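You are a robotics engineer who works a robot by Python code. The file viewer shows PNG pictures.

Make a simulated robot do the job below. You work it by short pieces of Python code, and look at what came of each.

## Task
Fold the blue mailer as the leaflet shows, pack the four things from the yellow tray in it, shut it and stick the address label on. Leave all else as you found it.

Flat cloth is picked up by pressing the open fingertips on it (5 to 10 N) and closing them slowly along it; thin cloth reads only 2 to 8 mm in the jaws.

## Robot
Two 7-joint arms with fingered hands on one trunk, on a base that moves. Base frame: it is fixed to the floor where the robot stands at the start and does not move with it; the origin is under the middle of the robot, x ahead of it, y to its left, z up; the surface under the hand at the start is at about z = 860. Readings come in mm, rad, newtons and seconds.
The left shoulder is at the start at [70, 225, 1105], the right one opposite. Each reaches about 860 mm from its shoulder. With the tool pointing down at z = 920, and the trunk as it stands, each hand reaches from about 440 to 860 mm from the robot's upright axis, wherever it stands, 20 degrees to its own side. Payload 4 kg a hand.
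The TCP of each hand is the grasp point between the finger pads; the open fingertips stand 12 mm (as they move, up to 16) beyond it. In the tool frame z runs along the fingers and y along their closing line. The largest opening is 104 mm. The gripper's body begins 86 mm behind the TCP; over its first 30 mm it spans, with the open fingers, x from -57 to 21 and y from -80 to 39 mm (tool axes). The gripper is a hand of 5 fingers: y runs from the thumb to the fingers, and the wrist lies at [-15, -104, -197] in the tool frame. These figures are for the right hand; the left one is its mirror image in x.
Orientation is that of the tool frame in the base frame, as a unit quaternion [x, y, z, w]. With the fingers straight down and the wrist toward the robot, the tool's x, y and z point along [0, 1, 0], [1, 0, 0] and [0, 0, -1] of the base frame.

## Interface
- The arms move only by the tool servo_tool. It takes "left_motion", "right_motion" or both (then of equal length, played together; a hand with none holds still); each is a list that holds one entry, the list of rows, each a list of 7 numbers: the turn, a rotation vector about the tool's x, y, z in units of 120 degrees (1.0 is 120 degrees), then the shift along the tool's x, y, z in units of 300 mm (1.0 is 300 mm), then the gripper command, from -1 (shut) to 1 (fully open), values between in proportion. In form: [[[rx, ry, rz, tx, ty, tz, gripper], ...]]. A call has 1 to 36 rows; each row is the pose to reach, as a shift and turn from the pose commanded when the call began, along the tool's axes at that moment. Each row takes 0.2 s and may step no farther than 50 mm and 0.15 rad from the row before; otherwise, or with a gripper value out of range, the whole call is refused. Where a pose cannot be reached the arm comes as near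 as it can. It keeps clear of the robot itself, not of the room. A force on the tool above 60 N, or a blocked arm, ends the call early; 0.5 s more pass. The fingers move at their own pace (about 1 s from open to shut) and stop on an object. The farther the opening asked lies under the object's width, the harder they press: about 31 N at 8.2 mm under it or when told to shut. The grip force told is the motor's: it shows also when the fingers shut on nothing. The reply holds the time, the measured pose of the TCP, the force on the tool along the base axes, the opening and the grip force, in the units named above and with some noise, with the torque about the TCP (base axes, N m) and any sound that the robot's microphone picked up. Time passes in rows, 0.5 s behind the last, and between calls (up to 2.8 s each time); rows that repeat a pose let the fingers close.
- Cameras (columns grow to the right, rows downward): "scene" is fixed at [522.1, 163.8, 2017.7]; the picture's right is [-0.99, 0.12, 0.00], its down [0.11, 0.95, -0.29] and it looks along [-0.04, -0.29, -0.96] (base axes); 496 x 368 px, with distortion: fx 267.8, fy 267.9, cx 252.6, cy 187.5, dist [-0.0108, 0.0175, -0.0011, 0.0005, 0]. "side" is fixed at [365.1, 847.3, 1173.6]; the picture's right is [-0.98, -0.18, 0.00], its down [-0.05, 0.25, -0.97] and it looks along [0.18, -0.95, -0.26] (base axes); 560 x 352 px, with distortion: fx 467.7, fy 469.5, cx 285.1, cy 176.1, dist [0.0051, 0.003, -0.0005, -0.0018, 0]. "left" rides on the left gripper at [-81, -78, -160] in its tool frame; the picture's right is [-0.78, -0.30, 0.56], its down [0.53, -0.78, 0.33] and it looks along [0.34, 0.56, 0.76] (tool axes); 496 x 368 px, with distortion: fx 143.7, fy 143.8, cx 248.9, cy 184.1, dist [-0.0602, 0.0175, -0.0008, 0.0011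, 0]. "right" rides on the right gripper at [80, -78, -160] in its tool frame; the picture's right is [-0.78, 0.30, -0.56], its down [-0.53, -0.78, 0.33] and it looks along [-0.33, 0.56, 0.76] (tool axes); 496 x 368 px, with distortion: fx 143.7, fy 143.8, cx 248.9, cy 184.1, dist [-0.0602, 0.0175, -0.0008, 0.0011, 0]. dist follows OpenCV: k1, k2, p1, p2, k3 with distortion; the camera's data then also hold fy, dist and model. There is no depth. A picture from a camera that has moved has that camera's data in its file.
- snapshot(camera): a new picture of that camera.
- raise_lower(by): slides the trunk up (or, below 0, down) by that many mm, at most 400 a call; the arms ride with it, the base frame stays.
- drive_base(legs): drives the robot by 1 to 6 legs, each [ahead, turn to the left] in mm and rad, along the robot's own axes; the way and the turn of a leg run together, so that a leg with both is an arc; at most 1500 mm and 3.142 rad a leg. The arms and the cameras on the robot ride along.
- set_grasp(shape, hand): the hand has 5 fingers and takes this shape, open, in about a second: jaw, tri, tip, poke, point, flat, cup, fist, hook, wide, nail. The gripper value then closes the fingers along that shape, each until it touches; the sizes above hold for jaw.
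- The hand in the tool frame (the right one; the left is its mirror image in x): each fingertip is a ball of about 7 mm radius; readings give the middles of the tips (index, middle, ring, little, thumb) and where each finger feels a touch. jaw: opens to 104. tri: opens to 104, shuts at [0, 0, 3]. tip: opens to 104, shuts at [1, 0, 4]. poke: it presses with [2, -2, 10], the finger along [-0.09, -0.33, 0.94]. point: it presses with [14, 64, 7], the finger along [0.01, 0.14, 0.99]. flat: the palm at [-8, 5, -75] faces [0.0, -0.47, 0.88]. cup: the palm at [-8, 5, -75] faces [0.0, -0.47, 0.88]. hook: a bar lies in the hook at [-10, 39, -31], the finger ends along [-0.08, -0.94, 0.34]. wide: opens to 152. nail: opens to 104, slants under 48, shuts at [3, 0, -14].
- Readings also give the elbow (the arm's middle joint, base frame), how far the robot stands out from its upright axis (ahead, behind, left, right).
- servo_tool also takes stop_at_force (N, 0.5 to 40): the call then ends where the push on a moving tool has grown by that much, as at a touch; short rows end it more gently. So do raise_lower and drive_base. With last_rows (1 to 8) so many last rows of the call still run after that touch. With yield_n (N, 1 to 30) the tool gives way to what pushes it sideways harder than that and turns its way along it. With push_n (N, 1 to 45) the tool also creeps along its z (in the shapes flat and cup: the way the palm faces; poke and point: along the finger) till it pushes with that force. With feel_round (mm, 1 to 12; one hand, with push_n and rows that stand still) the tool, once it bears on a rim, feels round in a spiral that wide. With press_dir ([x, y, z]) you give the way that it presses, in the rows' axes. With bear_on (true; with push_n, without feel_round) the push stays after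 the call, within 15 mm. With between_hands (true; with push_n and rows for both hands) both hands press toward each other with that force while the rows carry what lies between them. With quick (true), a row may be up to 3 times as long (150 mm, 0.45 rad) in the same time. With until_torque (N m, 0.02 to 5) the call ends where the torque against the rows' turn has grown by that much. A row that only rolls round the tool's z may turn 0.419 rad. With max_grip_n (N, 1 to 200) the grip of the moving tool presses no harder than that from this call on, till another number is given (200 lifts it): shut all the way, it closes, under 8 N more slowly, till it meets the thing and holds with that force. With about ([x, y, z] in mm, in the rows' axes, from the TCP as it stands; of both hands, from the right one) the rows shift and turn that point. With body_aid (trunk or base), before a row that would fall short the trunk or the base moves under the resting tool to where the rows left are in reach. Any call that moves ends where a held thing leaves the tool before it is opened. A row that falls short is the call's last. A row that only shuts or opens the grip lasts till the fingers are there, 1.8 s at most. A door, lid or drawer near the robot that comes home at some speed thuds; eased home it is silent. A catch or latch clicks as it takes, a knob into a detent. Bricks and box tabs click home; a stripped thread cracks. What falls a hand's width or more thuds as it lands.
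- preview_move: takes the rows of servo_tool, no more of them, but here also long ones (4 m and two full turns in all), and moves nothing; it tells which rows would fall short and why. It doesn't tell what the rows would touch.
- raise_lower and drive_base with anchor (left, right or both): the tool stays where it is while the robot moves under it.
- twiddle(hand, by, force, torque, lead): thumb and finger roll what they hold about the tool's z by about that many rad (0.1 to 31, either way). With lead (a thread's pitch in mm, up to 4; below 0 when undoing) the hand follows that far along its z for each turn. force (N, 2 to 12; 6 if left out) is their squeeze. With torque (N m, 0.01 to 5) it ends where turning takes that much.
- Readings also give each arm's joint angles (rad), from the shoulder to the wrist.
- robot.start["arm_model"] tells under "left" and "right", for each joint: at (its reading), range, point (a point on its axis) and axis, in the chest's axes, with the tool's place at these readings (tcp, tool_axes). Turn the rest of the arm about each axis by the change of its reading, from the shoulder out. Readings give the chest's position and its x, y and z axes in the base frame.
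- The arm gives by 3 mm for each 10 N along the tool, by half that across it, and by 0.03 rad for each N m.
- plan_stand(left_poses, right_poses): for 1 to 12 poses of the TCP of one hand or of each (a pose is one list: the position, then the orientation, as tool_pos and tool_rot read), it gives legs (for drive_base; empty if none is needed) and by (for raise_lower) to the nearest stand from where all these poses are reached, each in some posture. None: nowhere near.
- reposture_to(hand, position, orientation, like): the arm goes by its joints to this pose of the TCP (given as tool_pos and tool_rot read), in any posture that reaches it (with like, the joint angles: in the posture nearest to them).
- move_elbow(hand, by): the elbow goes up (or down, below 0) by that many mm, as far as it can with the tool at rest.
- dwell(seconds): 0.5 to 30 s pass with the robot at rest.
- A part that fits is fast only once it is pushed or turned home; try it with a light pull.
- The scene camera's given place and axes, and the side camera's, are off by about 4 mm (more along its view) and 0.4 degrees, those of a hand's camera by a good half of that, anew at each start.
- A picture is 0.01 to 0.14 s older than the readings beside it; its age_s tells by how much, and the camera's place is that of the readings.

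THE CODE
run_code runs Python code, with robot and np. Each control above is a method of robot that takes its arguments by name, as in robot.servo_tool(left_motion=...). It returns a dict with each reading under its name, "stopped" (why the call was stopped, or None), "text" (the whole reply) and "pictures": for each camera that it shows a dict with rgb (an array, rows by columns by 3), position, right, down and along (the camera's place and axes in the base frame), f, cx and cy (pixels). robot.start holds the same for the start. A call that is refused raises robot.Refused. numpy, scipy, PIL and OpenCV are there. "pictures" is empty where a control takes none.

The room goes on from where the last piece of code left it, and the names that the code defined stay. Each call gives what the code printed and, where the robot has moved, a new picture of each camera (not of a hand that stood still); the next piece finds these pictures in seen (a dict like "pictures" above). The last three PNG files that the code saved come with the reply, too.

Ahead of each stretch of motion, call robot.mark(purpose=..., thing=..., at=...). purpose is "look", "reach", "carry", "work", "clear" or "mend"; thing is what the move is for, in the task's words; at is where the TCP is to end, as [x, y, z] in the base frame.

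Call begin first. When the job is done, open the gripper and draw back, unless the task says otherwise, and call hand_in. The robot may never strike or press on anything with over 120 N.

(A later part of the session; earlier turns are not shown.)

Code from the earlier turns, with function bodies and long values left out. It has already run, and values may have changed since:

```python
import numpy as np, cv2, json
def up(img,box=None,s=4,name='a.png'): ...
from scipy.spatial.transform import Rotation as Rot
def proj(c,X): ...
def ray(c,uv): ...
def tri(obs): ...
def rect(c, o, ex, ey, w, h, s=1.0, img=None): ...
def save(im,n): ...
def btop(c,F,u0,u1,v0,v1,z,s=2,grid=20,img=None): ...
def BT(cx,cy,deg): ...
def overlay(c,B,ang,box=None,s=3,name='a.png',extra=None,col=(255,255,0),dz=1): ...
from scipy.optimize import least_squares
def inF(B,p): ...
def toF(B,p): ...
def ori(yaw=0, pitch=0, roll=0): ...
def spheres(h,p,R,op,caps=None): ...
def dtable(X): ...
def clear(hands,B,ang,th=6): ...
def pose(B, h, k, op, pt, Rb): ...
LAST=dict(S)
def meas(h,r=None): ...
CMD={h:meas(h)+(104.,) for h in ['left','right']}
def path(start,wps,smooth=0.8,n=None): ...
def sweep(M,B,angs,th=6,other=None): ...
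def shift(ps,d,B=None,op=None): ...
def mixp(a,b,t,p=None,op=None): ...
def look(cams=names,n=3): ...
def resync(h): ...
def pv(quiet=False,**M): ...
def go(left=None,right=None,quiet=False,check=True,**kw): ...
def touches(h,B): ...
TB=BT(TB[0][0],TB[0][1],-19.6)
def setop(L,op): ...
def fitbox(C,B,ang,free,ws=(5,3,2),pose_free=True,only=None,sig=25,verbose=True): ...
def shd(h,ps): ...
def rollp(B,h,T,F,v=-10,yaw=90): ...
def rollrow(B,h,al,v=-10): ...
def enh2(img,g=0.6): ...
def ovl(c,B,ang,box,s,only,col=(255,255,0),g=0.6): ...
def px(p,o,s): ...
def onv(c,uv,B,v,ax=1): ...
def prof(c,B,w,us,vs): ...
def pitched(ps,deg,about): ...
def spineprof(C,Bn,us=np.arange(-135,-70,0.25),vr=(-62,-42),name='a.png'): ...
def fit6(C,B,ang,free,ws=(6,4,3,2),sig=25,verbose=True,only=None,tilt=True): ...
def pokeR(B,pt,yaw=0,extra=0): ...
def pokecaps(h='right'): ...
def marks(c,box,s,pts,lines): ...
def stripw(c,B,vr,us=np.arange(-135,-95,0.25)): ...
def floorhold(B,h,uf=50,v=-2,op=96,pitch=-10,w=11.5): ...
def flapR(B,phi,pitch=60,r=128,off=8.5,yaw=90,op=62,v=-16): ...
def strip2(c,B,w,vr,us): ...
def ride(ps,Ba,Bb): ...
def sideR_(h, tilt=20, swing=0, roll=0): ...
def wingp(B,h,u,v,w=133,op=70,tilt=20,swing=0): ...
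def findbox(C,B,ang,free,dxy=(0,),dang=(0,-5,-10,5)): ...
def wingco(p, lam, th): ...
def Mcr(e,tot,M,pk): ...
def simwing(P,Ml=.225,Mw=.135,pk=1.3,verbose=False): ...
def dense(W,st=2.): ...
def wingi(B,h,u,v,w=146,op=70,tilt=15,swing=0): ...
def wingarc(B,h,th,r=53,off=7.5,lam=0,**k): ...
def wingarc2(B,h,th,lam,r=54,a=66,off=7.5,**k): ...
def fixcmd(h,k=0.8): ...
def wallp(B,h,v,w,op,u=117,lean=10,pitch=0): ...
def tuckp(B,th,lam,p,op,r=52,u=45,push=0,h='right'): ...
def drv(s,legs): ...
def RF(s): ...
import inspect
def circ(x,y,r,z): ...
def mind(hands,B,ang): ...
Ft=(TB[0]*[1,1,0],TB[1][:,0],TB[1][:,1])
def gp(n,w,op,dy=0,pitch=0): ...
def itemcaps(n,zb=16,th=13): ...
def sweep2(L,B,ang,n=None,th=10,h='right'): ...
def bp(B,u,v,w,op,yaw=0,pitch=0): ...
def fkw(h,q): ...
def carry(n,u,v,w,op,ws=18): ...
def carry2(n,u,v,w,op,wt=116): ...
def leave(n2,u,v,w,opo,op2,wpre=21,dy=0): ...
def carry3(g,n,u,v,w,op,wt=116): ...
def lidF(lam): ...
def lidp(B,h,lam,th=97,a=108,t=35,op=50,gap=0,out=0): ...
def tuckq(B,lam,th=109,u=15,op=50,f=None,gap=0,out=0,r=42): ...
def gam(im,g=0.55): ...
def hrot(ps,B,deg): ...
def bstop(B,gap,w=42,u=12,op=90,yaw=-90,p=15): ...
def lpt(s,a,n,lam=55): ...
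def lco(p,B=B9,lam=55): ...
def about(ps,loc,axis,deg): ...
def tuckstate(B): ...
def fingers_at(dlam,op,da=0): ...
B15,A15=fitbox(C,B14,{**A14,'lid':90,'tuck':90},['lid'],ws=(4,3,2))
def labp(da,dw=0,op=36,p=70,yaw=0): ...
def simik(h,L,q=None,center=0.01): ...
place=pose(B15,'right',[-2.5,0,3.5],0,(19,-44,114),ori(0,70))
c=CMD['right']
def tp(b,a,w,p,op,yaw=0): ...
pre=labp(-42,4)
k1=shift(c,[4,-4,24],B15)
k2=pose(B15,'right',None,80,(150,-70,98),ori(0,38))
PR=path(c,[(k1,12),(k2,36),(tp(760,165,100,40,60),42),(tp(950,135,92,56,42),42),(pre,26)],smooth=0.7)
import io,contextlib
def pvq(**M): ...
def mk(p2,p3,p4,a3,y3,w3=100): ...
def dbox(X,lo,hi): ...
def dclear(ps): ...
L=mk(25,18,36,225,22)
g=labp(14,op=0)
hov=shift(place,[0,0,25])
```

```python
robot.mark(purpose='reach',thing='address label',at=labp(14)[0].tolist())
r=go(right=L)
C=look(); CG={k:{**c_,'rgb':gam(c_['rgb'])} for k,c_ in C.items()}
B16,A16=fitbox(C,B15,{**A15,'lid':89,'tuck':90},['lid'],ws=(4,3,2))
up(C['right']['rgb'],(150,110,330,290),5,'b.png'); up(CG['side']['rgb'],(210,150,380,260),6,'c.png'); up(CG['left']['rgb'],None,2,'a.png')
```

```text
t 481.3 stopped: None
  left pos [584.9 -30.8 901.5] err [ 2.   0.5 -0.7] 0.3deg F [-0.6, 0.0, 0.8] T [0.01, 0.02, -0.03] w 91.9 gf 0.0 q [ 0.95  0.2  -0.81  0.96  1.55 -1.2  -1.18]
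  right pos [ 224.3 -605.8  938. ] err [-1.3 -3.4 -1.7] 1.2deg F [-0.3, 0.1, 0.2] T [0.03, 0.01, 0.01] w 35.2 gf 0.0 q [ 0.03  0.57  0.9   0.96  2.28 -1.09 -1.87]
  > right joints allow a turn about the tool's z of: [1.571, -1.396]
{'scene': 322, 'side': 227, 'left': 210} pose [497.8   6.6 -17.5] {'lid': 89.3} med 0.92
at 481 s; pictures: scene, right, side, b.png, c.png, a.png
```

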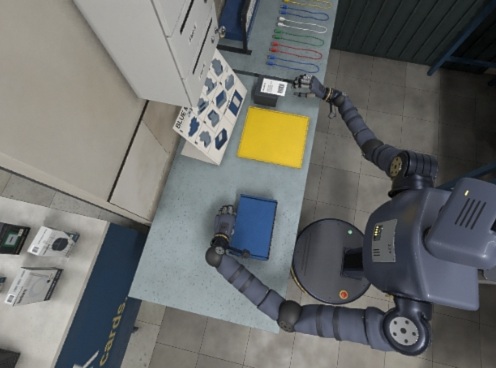

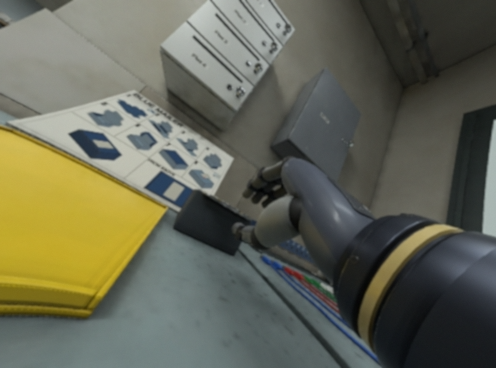

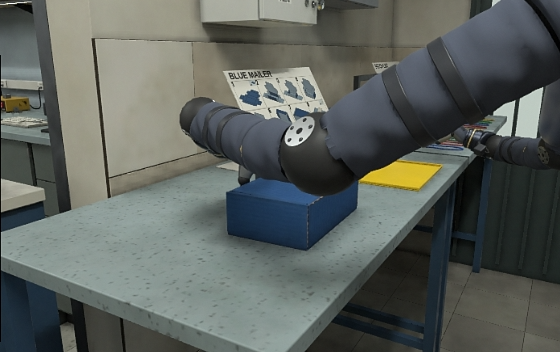

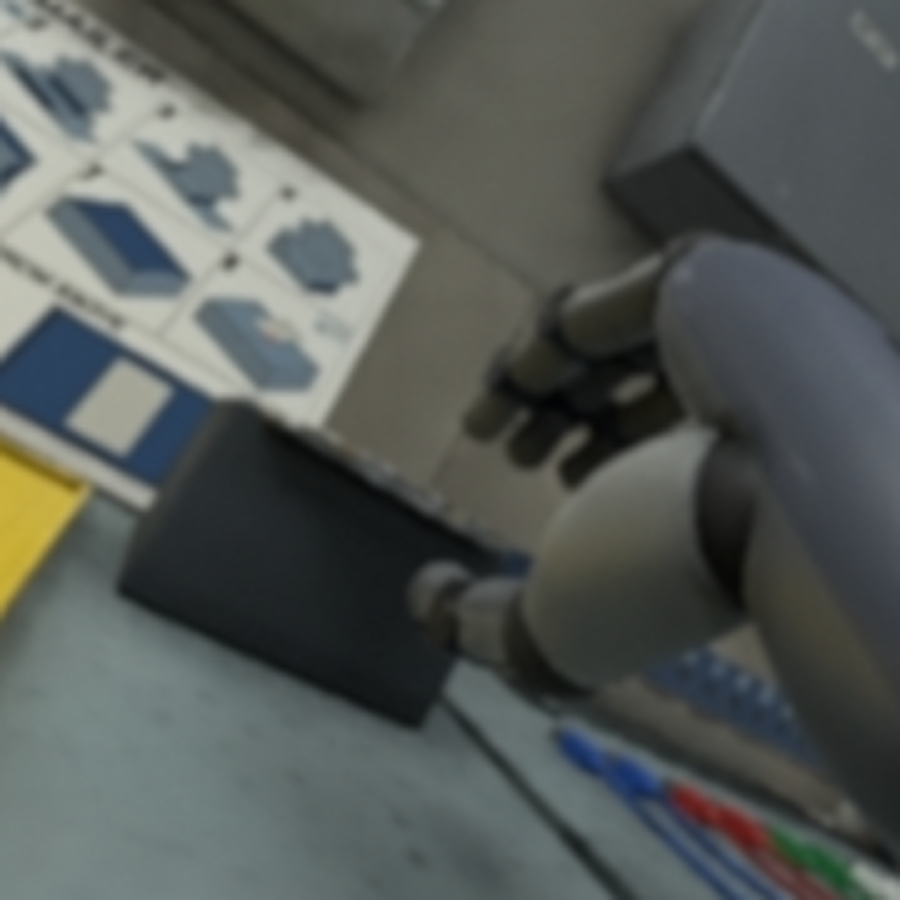

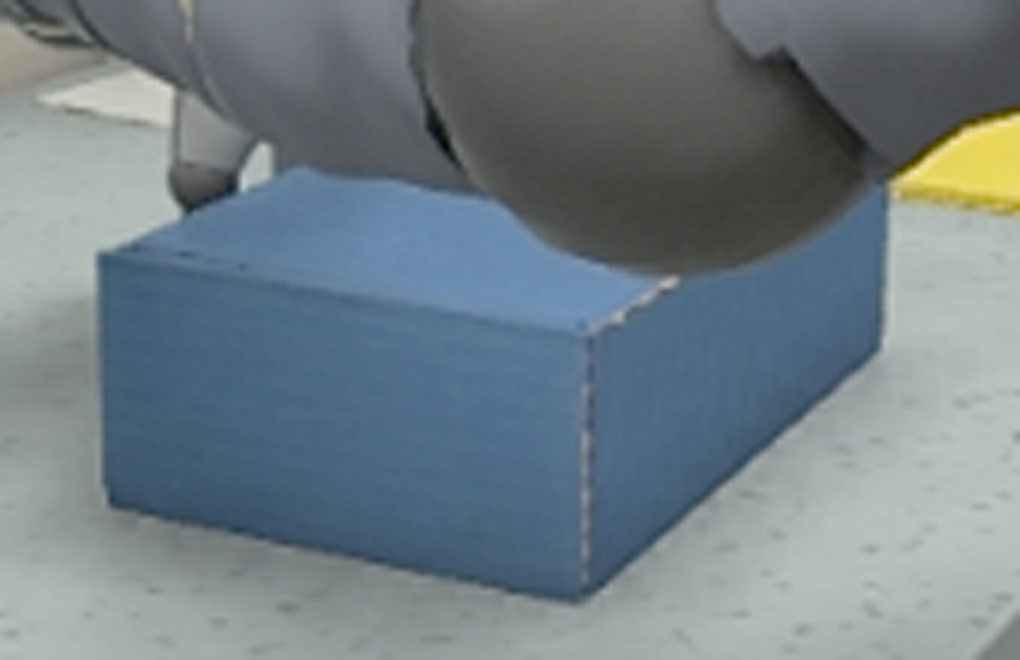

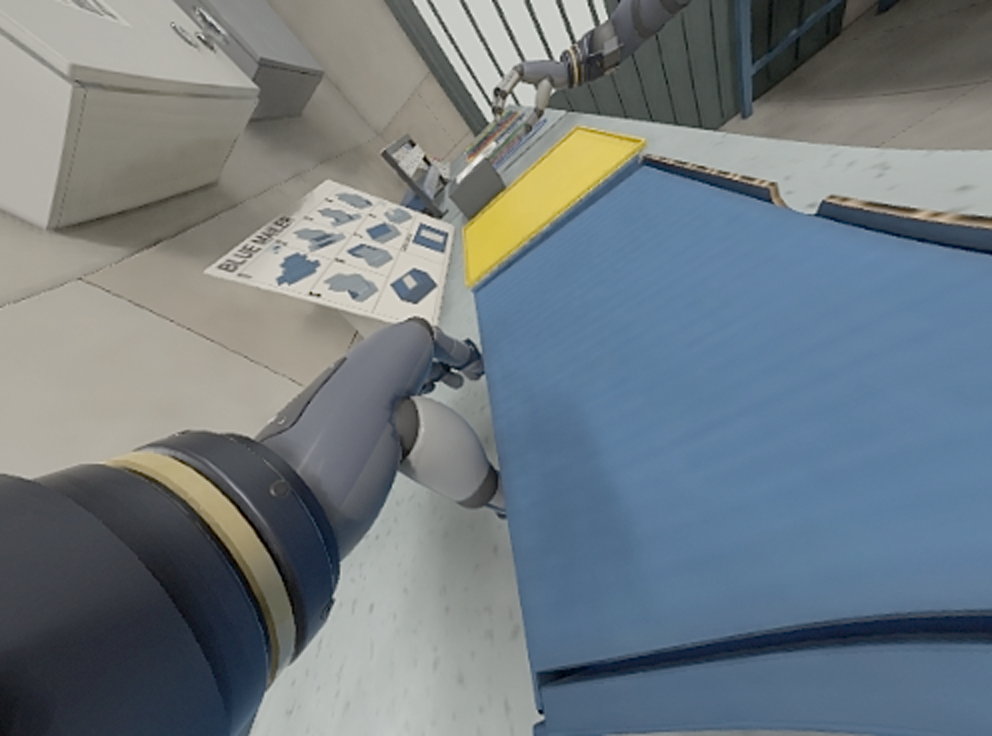

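```python
C=look(n=6); CG={k:{**c_,'rgb':gam(c_['rgb'],0.5)} for k,c_ in C.items()}
print(toF(TB,C['right']['position']),toF(TB,meas('right')[0]))
lab=np.array([inF(TB,p) for p in [(1005,177,74.5),(1083,177,74.5),(1083,292,74.5),(1005,292,74.5)]])
blk=np.array([inF(TB,p) for p in [(987,208,72),(1100,208,72),(1100,208,0),(987,208,0)]])
overlay(CG['right'],None,None,(165,175,265,265),10,'a.png',extra=[lab,blk])
im=rect(CG['right'],inF(TB,[980,177,100]),TB[1][:,0],[0,0,-1],130,50,8)
for w in range(55,100,5): cv2.line(im,(0,(100-w)*8),(25,(100-w)*8),(255,0,0),1); cv2.putText(im,str(w),(28,(100-w)*8+4),0,0.4,(255,0,0),1)
for b in range(990,1110,10): cv2.line(im,((b-980)*8,0),((b-980)*8,20),(255,0,0),1); cv2.putText(im,str(b),((b-980)*8-16,34),0,0.4,(255,0,0),1)
save(im,'b.png')
save(btop(C['scene'],Ft,960,1130,120,340,934.5,s=4,grid=10),'c.png')
```

```text
[964.62 -45.04  64.45] [1045.13  131.61   78.  ]
at 481 s; pictures: a.png, b.png, c.png
```

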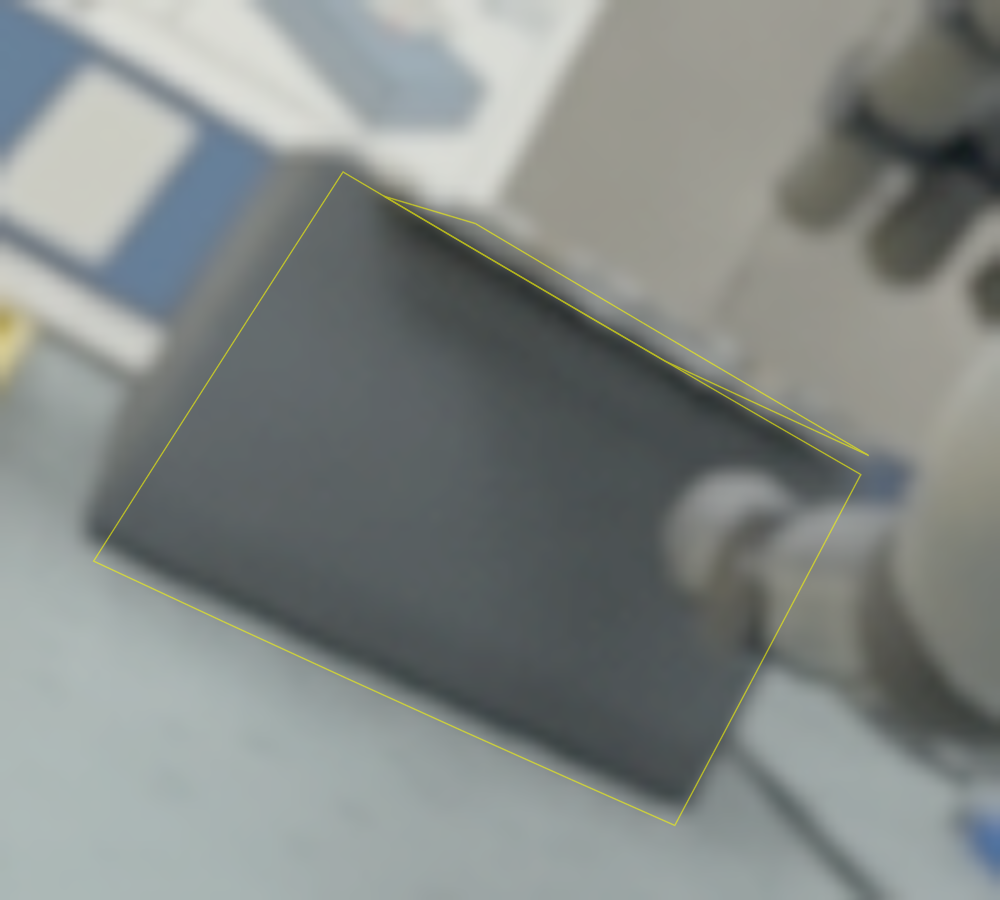

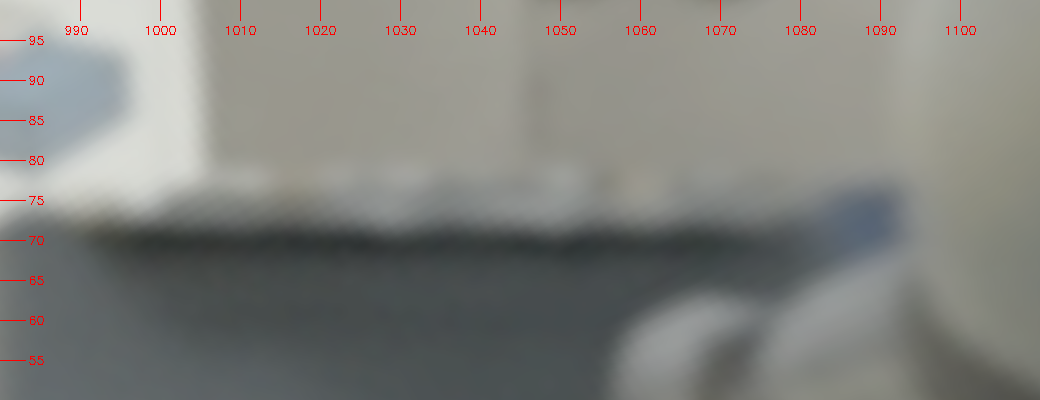

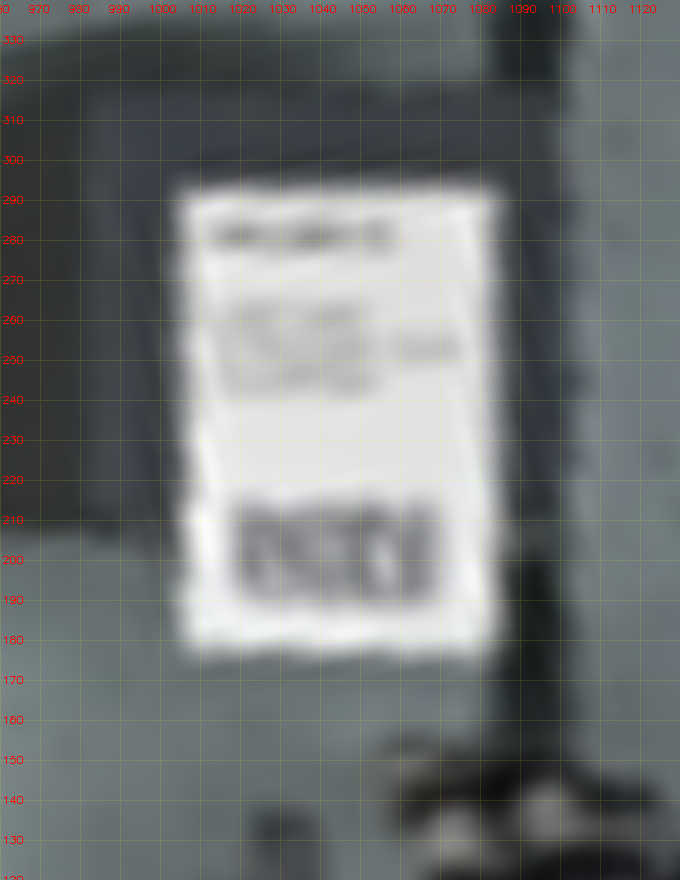

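```python
import os,glob
print([(f,int(os.path.getmtime(f))%100000) for f in sorted(glob.glob('*.png'),key=os.path.getmtime)])
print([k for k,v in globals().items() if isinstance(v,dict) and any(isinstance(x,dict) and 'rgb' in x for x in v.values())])
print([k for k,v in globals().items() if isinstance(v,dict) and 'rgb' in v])
up(C['right']['rgb'],(40,90,240,220),5,'a.png')
```

```text
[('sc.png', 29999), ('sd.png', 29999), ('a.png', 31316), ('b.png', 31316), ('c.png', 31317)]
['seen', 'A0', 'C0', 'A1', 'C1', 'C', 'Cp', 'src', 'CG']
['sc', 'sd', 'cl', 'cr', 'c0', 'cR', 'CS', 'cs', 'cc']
at 481 s; pictures: a.png
```

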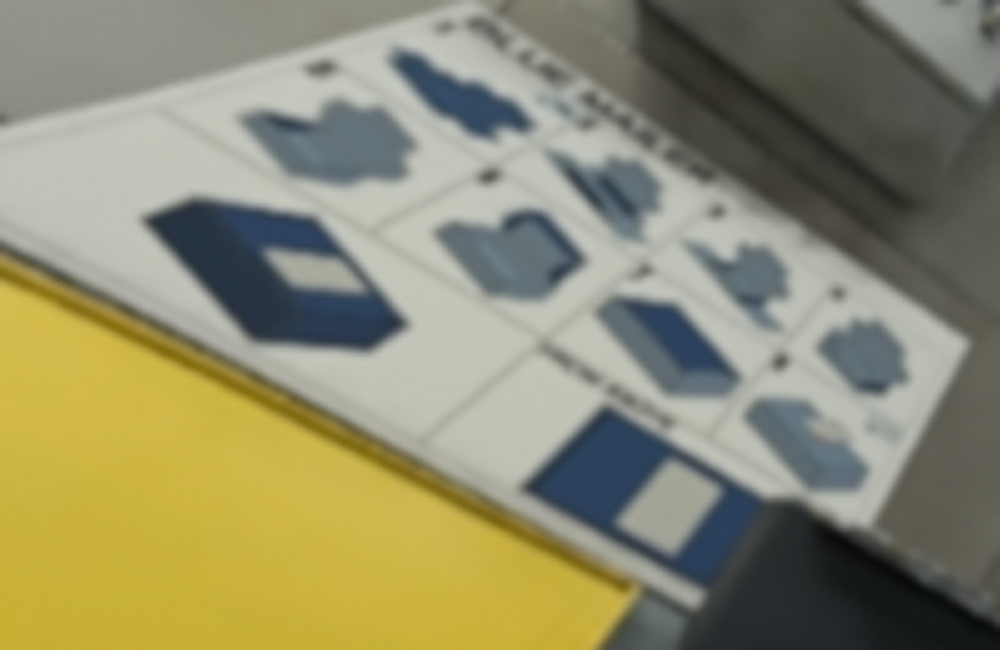

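```python
resync('right'); LB=np.array([1045.,177.,75.])
L=path(CMD['right'],[(labp(-12,1),14),(labp(14,0.5),9)],smooth=0.4)
r=go(right=L,quiet=True); touches('right',TB); print(LAST['right_force'],r['stopped'])
g=labp(14,0.5,op=0)
if not r['stopped'] and np.linalg.norm(LAST['right_force'])<3:
    r=go(right=[g,g,g],max_grip_n=10); touches('right',TB)
C=look(); CG={k:{**c_,'rgb':gam(c_['rgb'],0.5)} for k,c_ in C.items()}
up(CG['right']['rgb'],(150,120,330,290),5,'b.png'); save(btop(C['scene'],Ft,960,1130,120,340,934.5,s=4,grid=10),'c.png')
```

```text
right tips in box: [[1032.7, 199.4, 100.2], [1048.7, 198.2, 100.0], [1065.5, 196.5, 102.1], [1079.9, 185.1, 108.4], [1037.8, 180.2, 52.5]]
[0.6, -0.1, 0.3] None
t 484.9 stopped: None
  left pos [584.9 -30.6 901.4] err [ 2.   0.7 -0.8] 0.3deg F [-0.3, 0.4, -0.1] T [-0.01, 0.0, 0.04] w 91.9 gf 0.1 q [ 0.95  0.2  -0.81  0.96  1.55 -1.2  -1.18]
  right pos [ 279.4 -619.8  936.6] err [ 1.4  2.3 -0.1] 0.4deg F [0.7, -1.1, 1.4] T [-0.11, -0.07, -0.04] w 0.0 gf 9.8 q [ 0.2   0.59  0.83  0.8   2.24 -1.09 -1.96]
  > left_mean force: [0.02, -0.07, -0.07]
  > right_mean force: [0.13, 0.02, 0.63]
  > right_touch: [[7.3, 1.1, 6.2], [-11.1, 0.0, 4.5], [-26.9, -0.3, 1.8], -, [0.5, -2.2, -2.1]]
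  > right joints allow a turn about the tool's z of: [1.571, -0.524]
right touch in box: [[1032.6, 194.4, 75.5], [1051.0, 192.4, 75.1], [1066.8, 189.7, 75.9], None, [1039.3, 185.5, 75.2]]
right tips in box: [[1032.7, 194.0, 81.4], [1051.0, 192.9, 81.8], [1067.7, 189.9, 80.0], [1081.6, 178.8, 82.9], [1039.9, 189.2, 69.4]]
at 485 s; pictures: scene, right, side, b.png, c.png
```

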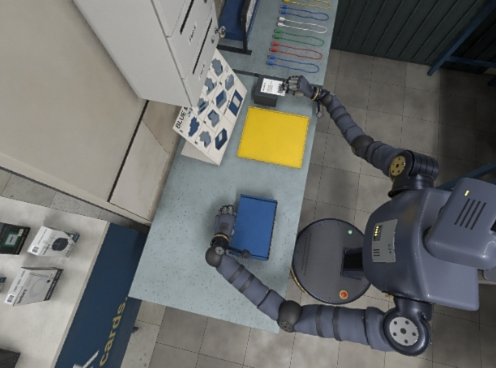

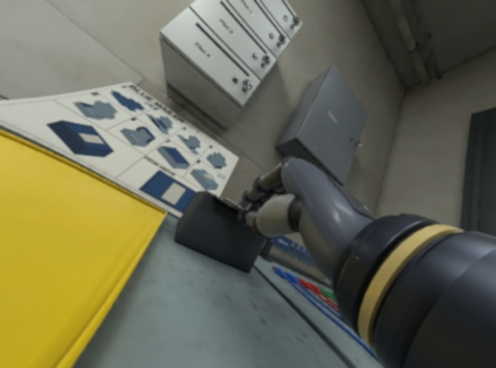

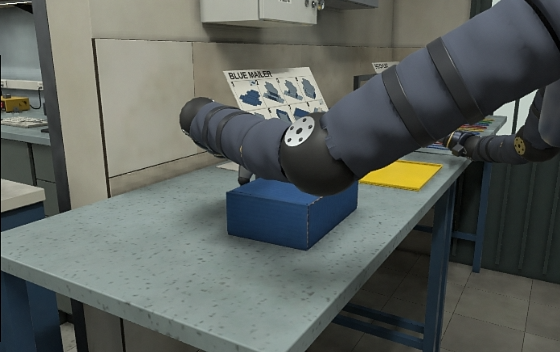

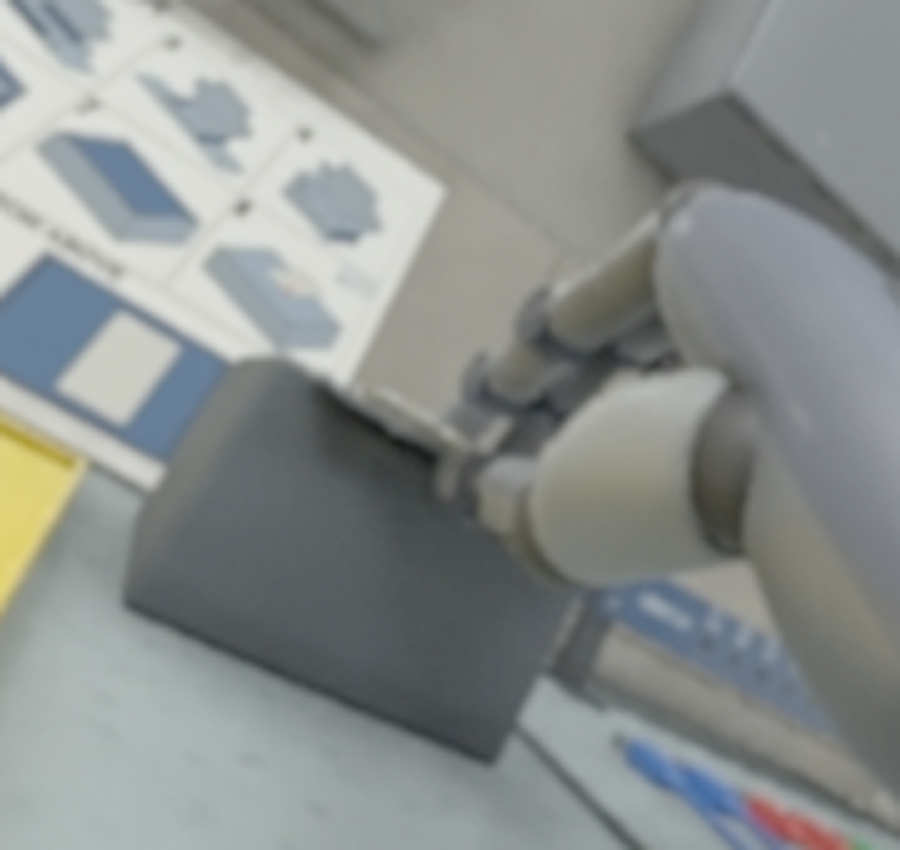

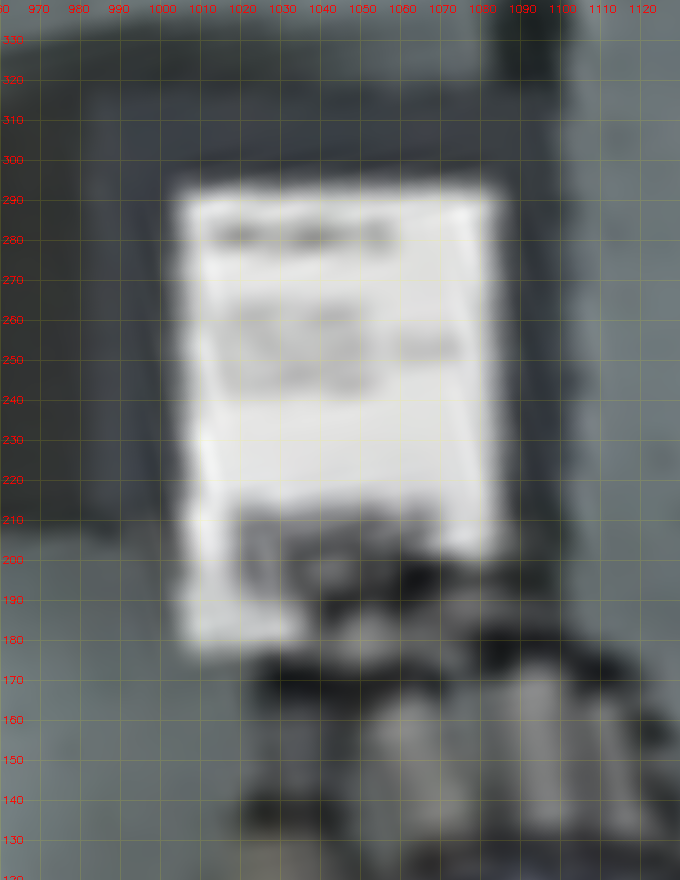

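```python
G0=meas('right'); print(toF(TB,G0[0]))
c=CMD['right']
robot.mark(purpose='carry',thing='address label to the lid',at=place[0].tolist())
r=go(right=[shift(c,[0,da,dw],TB) for da,dw in ((0,4),(0,10),(0,18),(-1,28),(-3,40),(-6,52),(-9,60))],stop_at_force=10); touches('right',TB)
C=look(n=5); CG={k:{**c_,'rgb':gam(c_['rgb'],0.5)} for k,c_ in C.items()}
up(CG['right']['rgb'],(130,120,330,290),5,'b.png'); up(C['scene']['rgb'],(240,60,330,120),10,'c.png'); up(CG['left']['rgb'],(210,20,310,120),9,'a.png')
```

```text
[1039.84  188.22   76.6 ]
t 487.9 stopped: None
  left pos [584.9 -30.9 901.5] err [ 2.   0.4 -0.7] 0.3deg F [0.3, 0.9, 0.2] T [0.02, -0.01, -0.03] w 91.9 gf 0.1 q [ 0.95  0.2  -0.81  0.96  1.55 -1.2  -1.18]
  right pos [ 270.  -615.5  995.7] err [ 0.4  3.6 -1. ] 0.2deg F [-0.4, -0.2, 0.0] T [-0.02, 0.01, 0.03] w 0.0 gf 10.0 q [ 0.09  0.6   0.83  1.07  2.23 -0.95 -1.77]
  > right_touch: [[6.7, 1.7, 3.7], [-9.9, -0.5, 2.9], [-26.9, -3.3, 0.1], -, [0.3, 0.7, 3.4]]
  > right joints allow a turn about the tool's z of: [1.396, -1.745]
right touch in box: [[1032.2, 182.0, 136.0], [1048.8, 180.5, 134.2], [1065.8, 176.9, 132.6], None, [1038.6, 181.4, 135.2]]
right tips in box: [[1033.8, 182.8, 138.4], [1049.5, 183.3, 139.0], [1067.1, 179.2, 138.8], [1080.7, 168.6, 141.9], [1039.0, 178.9, 128.5]]
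at 488 s; pictures: scene, right, side, b.png, c.png, a.png
```

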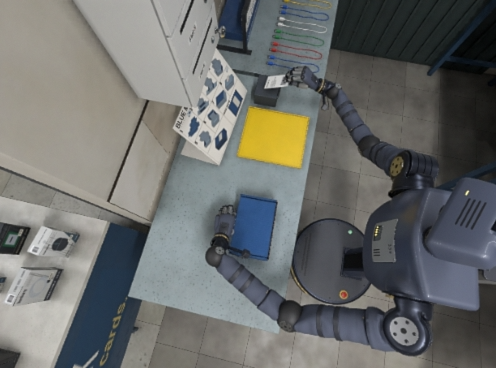

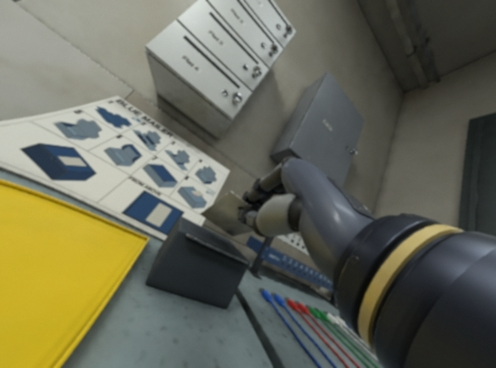

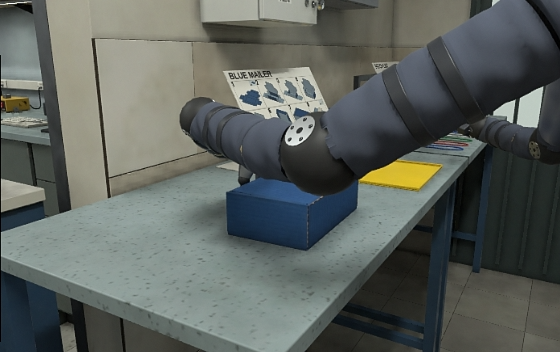

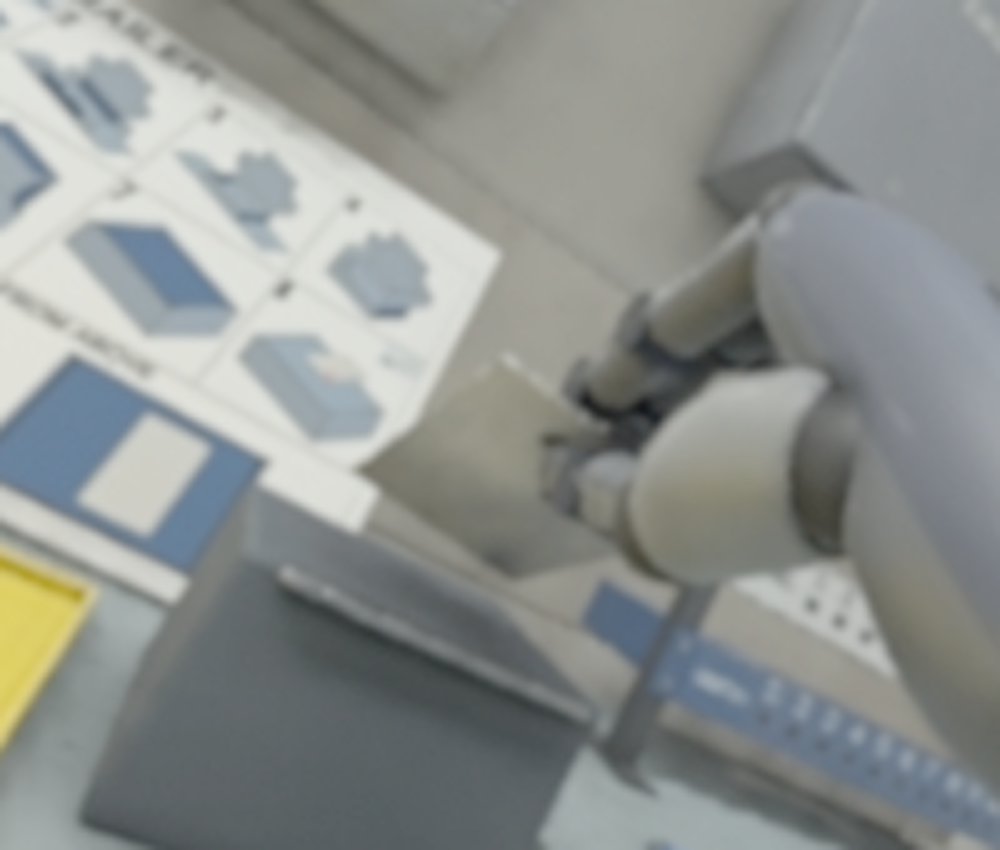

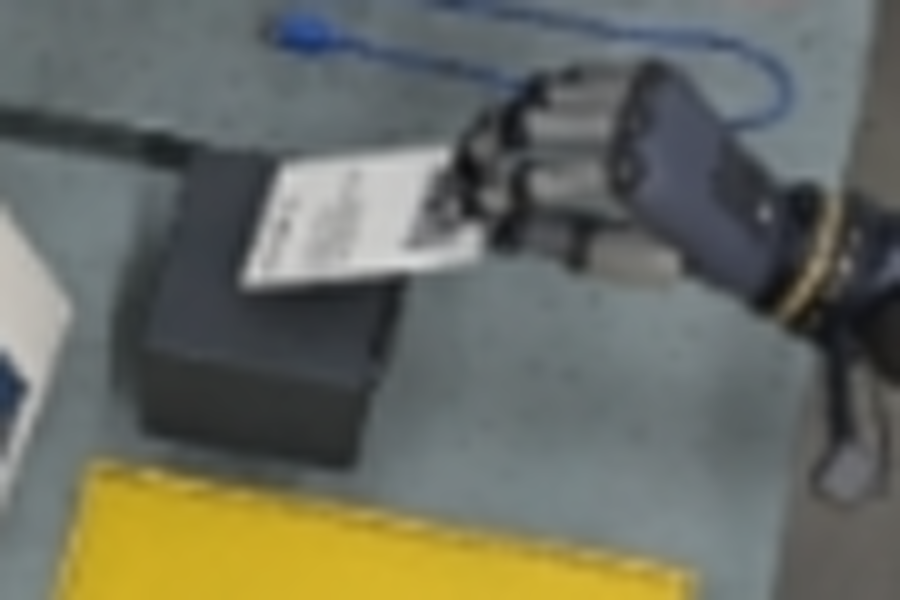

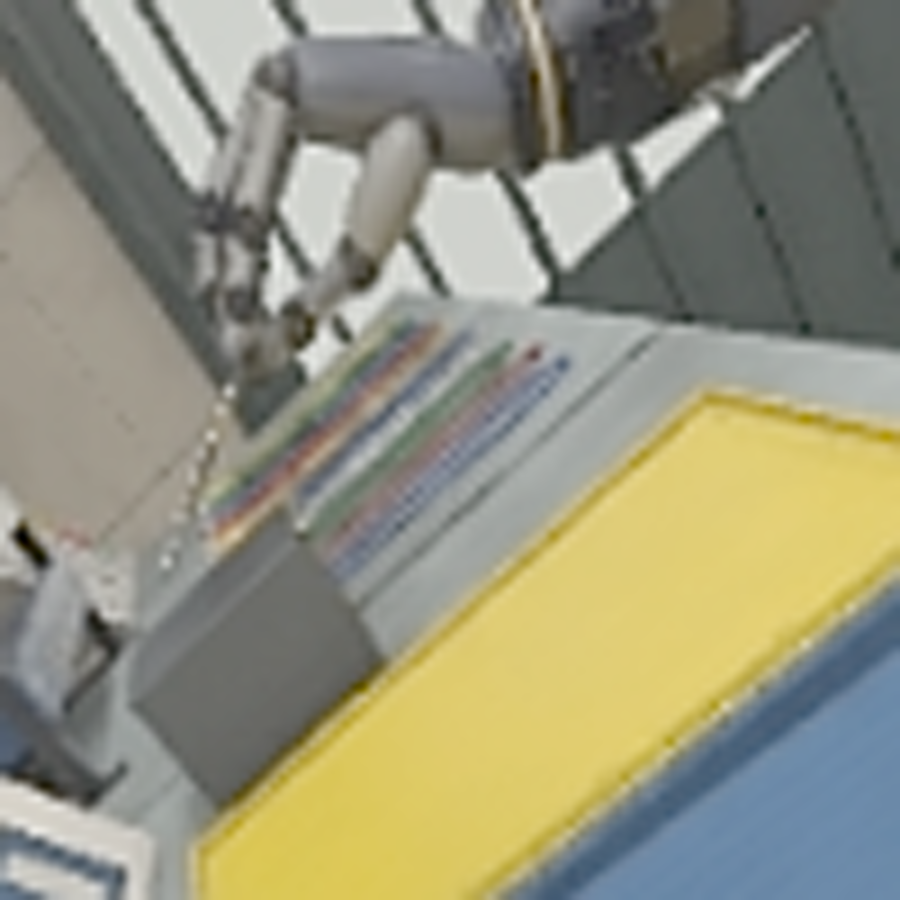

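```python
def cp_(X,Y,x0,y0,s): return np.array([(X+.5)/s-.5+x0,(Y+.5)/s-.5+y0])
obs=[('right',0,cp_(505,355,130,120,5)),('right',3,cp_(358,468,130,120,5)),('right',2,cp_(515,577,130,120,5)),
     ('scene',3,cp_(243,290,240,60,10)),('scene',2,cp_(280,160,240,60,10)),('scene',0,cp_(480,262,240,60,10)),('scene',1,cp_(455,143,240,60,10)),
     ('left',3,cp_(163,568,210,20,9))]
pT,RT=meas('right')
Lc0=np.array([[38.5,0,-11.],[-38.5,0,-11],[-38.5,0,104],[38.5,0,104]])   # near-left, near-right, far-right, far-left (tool axes)
def labt(x): return Lc0@Rot.from_rotvec(np.radians(x[3:6])).as_matrix().T+x[:3]
tch=np.array([[6.7,1.7,3.7],[-9.9,-0.5,2.9],[-26.9,-3.3,0.1],[0.3,0.7,3.4]])
def f(x):
    P=labt(x)@RT.T+pT; r=[(proj(C[k],P[i][None])[0]-p)*(1 if k=='right' else 0.7) for k,i,p in obs]
    n=Rot.from_rotvec(np.radians(x[3:6])).as_matrix()[:,1]
    return np.concatenate(r+[(tch-x[:3])@n/1.5,[(x[0]+5.2)/2,x[2]/3]])
s=least_squares(f,np.array([-5,0,0,0,0,0.])); print(s.x,s.fun.round(1)); xl=s.x
print(labt(xl)); print(toF(TB,labt(xl)@RT.T+pT))
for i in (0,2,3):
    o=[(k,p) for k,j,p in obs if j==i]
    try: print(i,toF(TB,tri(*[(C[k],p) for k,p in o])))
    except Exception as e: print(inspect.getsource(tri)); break
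overlay(CG['right'],None,None,(170,170,270,260),9,'a.png',extra=[labt(xl)@RT.T+pT]);
up(CG['right']['rgb'],(115,180,195,250),12,'b.png')
```

```text
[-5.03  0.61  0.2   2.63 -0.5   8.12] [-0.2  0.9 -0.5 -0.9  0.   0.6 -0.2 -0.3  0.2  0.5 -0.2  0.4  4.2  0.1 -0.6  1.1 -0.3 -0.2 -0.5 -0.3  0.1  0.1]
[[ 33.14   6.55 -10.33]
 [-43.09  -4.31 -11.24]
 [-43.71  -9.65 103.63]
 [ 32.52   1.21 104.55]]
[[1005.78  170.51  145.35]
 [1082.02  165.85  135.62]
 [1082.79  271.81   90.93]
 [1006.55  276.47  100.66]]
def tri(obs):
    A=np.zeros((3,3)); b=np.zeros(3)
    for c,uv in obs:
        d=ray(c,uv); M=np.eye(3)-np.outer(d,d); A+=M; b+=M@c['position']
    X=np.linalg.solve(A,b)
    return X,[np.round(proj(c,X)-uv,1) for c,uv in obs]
at 488 s; pictures: a.png, b.png
```

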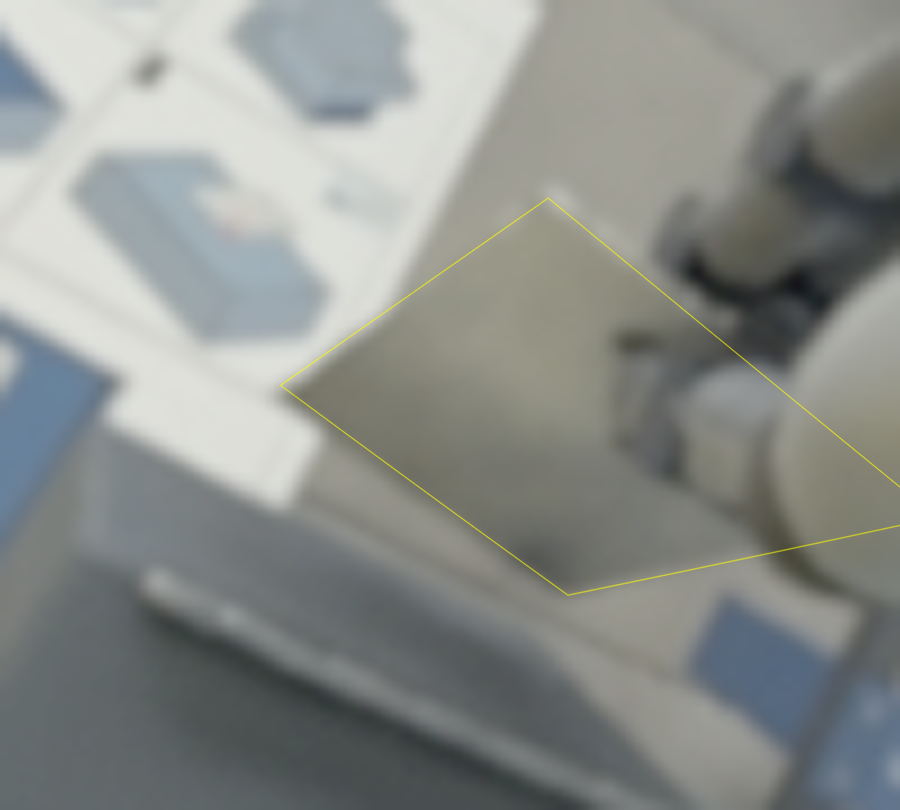

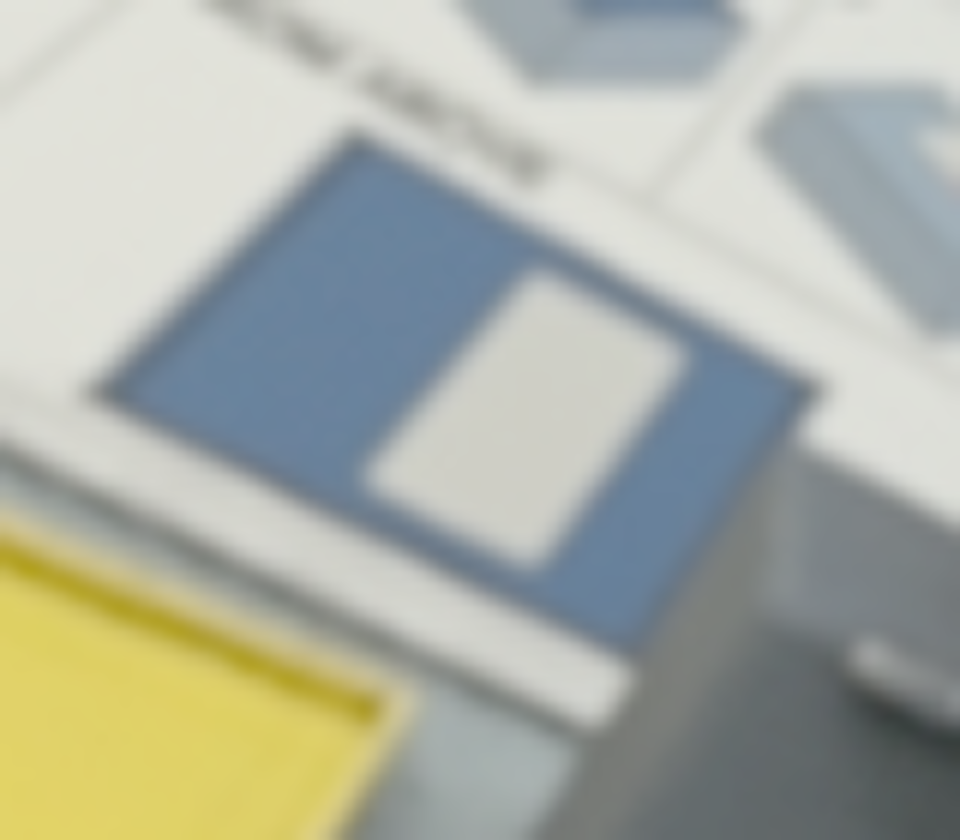

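```python
pts=[cp_(x,y,115,180,12) for x,y in ((358,125),(822,388),(88,392),(540,265),(697,352),(540,578),(355,483))]
D=np.array([ray(C['right'],p) for p in pts])
def f(x):
    u0,v0,lw,lh=x[6:10]; P=np.array([(-121,77),(121,77),(-121,-77),(u0-lw,v0+lh),(u0+lw,v0+lh),(u0+lw,v0-lh),(u0-lw,v0-lh)])
    R=TB[1]@Rot.from_rotvec(x[3:6]).as_matrix(); X=np.c_[P,np.zeros(7)]@R.T+inF(TB,x[:3]); d=X-C['right']['position']; d/=np.linalg.norm(d,axis=1)[:,None]
    return np.r_[((d-D)*143).ravel(),(lw-38.5)/5,(lh-57.5)/5]
s=least_squares(f,[1000,900,-50,1.0,0,0,19,0,38,57]); print(s.x[6:],np.abs(s.fun).max())
B16=BT(498.2,6.8,-17.5); A16={**A16,'lid':90.8,'tuck':90,'wingL':89,'wingR':89}
def layp(B,xl,tilt=19,dw=0,u=19,v=58,op=0):
    Rl=Rot.from_rotvec(np.radians(xl[3:6])).as_matrix(); far=labt(xl)[2:].mean(0)
    return pose(B,'right',far,op,(u,v,79+dw),ori(0,90-tilt)@Rl.T)
lay=layp(B16,xl); hov=layp(B16,xl,dw=10)
print(toF(B16,lay[0]),clear({'right':lay},B16,A16,20),toF(B16,labt(xl)@lay[1].T+lay[0]))
c=CMD['right']; mid=mixp(c,hov,0.5,p=inF(TB,[720,170,160])); mid2=shift(layp(B16,xl,dw=32),[70,0,0],B16)
Lr=path(c,[(mixp(c,hov,0.1,p=inF(TB,[960,165,152])),28),(mid,42),(mid2,40),(layp(B16,xl,dw=22),24),(hov,10)],smooth=0.7)
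NAIL=np.array([0,-56.,12.])
def pinp(B,u,v,w,p=18): return pose(B,'left',NAIL,90,(u,v,w),ori(-90,p))
cl=CMD['left']; l1=shift(cl,[0,10,20],B16); preP=pinp(B16,-10,100,104)
Ll=path(cl,[(l1,10),(shift(pinp(B16,-28,104,85),[0,0,0]),20),(preP,14)],smooth=0.6); Ll=[cl]*(len(Lr)-len(Ll)-4)+Ll
sweep({'left':Ll,'right':Lr},B16,A16,th=5)
print(len(Lr),min(toF(TB,labt(xl)@p[1].T+p[0])[:,2].min() for p in Lr),[round(shd('right',p)) for p in Lr],round(shd('left',preP)))
print(pv(left=Ll,right=Lr+[lay,shift(lay,[0,-45,5],B16)]))
```

```text
[22.24  0.58 40.44 59.69] 0.4370222055460019
[ 14.1  -40.96 111.67] ['r.t1-front 7', 'r.t1-lid 9', 'r.t1-tuck 9'] [[-19.5  -50.73 116.44]
 [ 57.5  -50.73 116.44]
 [ 57.5   58.    79.  ]
 [-19.5   58.    79.  ]]
0 ['l.t0-back -2', 'l.t0-lid -2']
1 ['l.t0-back -2', 'l.t0-lid -2']
2 ['l.t0-back -2', 'l.t0-lid -2']
3 ['l.t0-back -2', 'l.t0-lid -2']
4 ['l.t0-back -2', 'l.t0-lid -2']
5 ['l.t0-back -2', 'l.t0-lid -2']
6 ['l.t0-back -2', 'l.t0-lid -2']
7 ['l.t0-back -2', 'l.t0-lid -2']
8 ['l.t0-back -2', 'l.t0-lid -2']
9 ['l.t0-back 1', 'l.t0-lid 1']
21 89.0 [563, 542, 518, 492, 465, 438, 414, 392, 373, 358, 347, 340, 337, 339, 344, 353, 363, 374, 385, 393, 396] 579
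23 rows; ["right hand would fall short: row 15, 16, 17, 18, 19, 20, 21, 22, 23 (row 15: the arm would meet the robot's body; short by 30.0 mm and 0.017 rad; another posture of the arm reaches the last pose; with body_aid the robot looks for a place from which the rows are in reach)"]
False
at 488 s; pictures: scene, side
```

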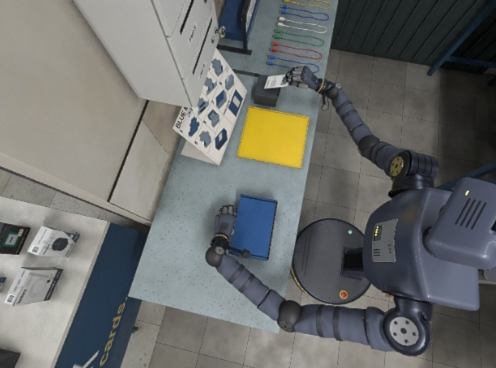

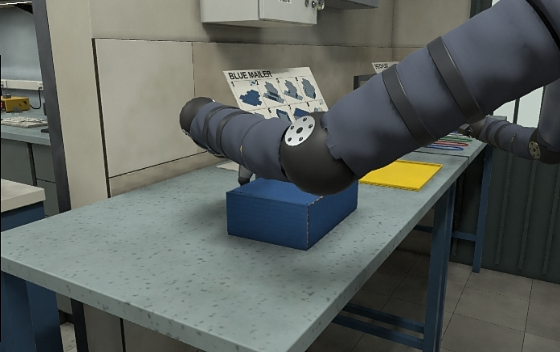

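```python
UL=20.5
lay=layp(B16,xl,u=UL); hov=layp(B16,xl,dw=10,u=UL)
print(LAST['right_elbow'])
def mkc(pm,ym,am,wm,rm=0):
    c=CMD['right']
    m1=pose(TB,'right',None,0,(930,0.5*(am+175),0.5*(140+wm)),ori(ym*0.6,0.5*(70+pm)))
    m2=pose(TB,'right',None,0,(700,am,wm),ori(ym,pm))
    m3=mixp(m2,hov,0.7,p=inF(B16,[110,-35,0.5*(wm+135)]))
    return path(c,[(m1,30),(m2,42),(m3,40),(layp(B16,xl,dw=22,u=UL),26),(hov,10)],smooth=0.7)
for args in [(70,0,170,160),(70,0,230,160),(70,20,200,160),(70,-20,200,160),(55,0,200,180),(55,20,200,180),(40,0,200,200),(40,25,200,200),(85,0,200,150),(85,20,220,150),(70,0,200,240),(25,10,220,220)]:
    L=mkc(*args); print(args,len(L),min(round(shd('right',p)) for p in L),pvq(right=L+[lay,shift(lay,[0,-45,5],B16)]))
```

```text
[-29.7, -256.3, 981.3]
(70, 0, 170, 160) 21 333 (False, '23 rows; ["right hand would fall short: row 15, 16, 17, 18, 19, 20, 21, 22, 23 (row 15: the arm would meet the robot\'s body; short by 39.0 mm and 0.017 rad; another postu')
(70, 0, 230, 160) 22 346 (False, '24 rows; ["right hand would fall short: row 15, 16, 17, 18, 19, 20, 21, 22, 23, 24 (row 15: the arm would meet the robot\'s body; short by 9.0 mm and 0.0 rad; another post')
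(70, 20, 200, 160) 22 342 (False, '24 rows; ["right hand would fall short: row 16, 18, 19, 20, 21, 22, 23, 24 (row 16: the arm would meet the robot\'s body; short by 7.0 mm and 0.0 rad; another posture of t')
(70, -20, 200, 160) 22 346 (True, "24 rows; ['every row is in reach']\n")
(55, 0, 200, 180) 22 302 (True, "24 rows; ['every row is in reach']\n")
(55, 20, 200, 180) 22 311 (True, "24 rows; ['every row is in reach']\n")
(40, 0, 200, 200) 22 271 (True, "24 rows; ['every row is in reach']\n")
(40, 25, 200, 200) 22 285 (False, '24 rows; ["right hand would fall short: row 18 (row 18: the arm would meet the robot\'s body; short by 4.0 mm and 0.0 rad; another posture of the arm reaches the last pose')
(85, 0, 200, 150) 21 368 (False, '23 rows; ["right hand would fall short: row 15, 16, 17, 18, 19, 20, 21, 22, 23 (row 15: the arm would meet the robot\'s body; short by 16.0 mm and 0.017 rad; another postu')
(85, 20, 220, 150) 22 366 (False, '24 rows; ["right hand would fall short: row 17, 18, 19, 20, 21, 22, 23, 24 (row 17: the arm would meet the robot\'s body; short by 17.0 mm and 0.017 rad; another posture o')
(70, 0, 200, 240) 23 299 (True, "25 rows; ['every row is in reach']\n")
(25, 10, 220, 220) 22 263 (True, "24 rows; ['every row is in reach']\n")
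at 488 s; pictures: scene, side
```

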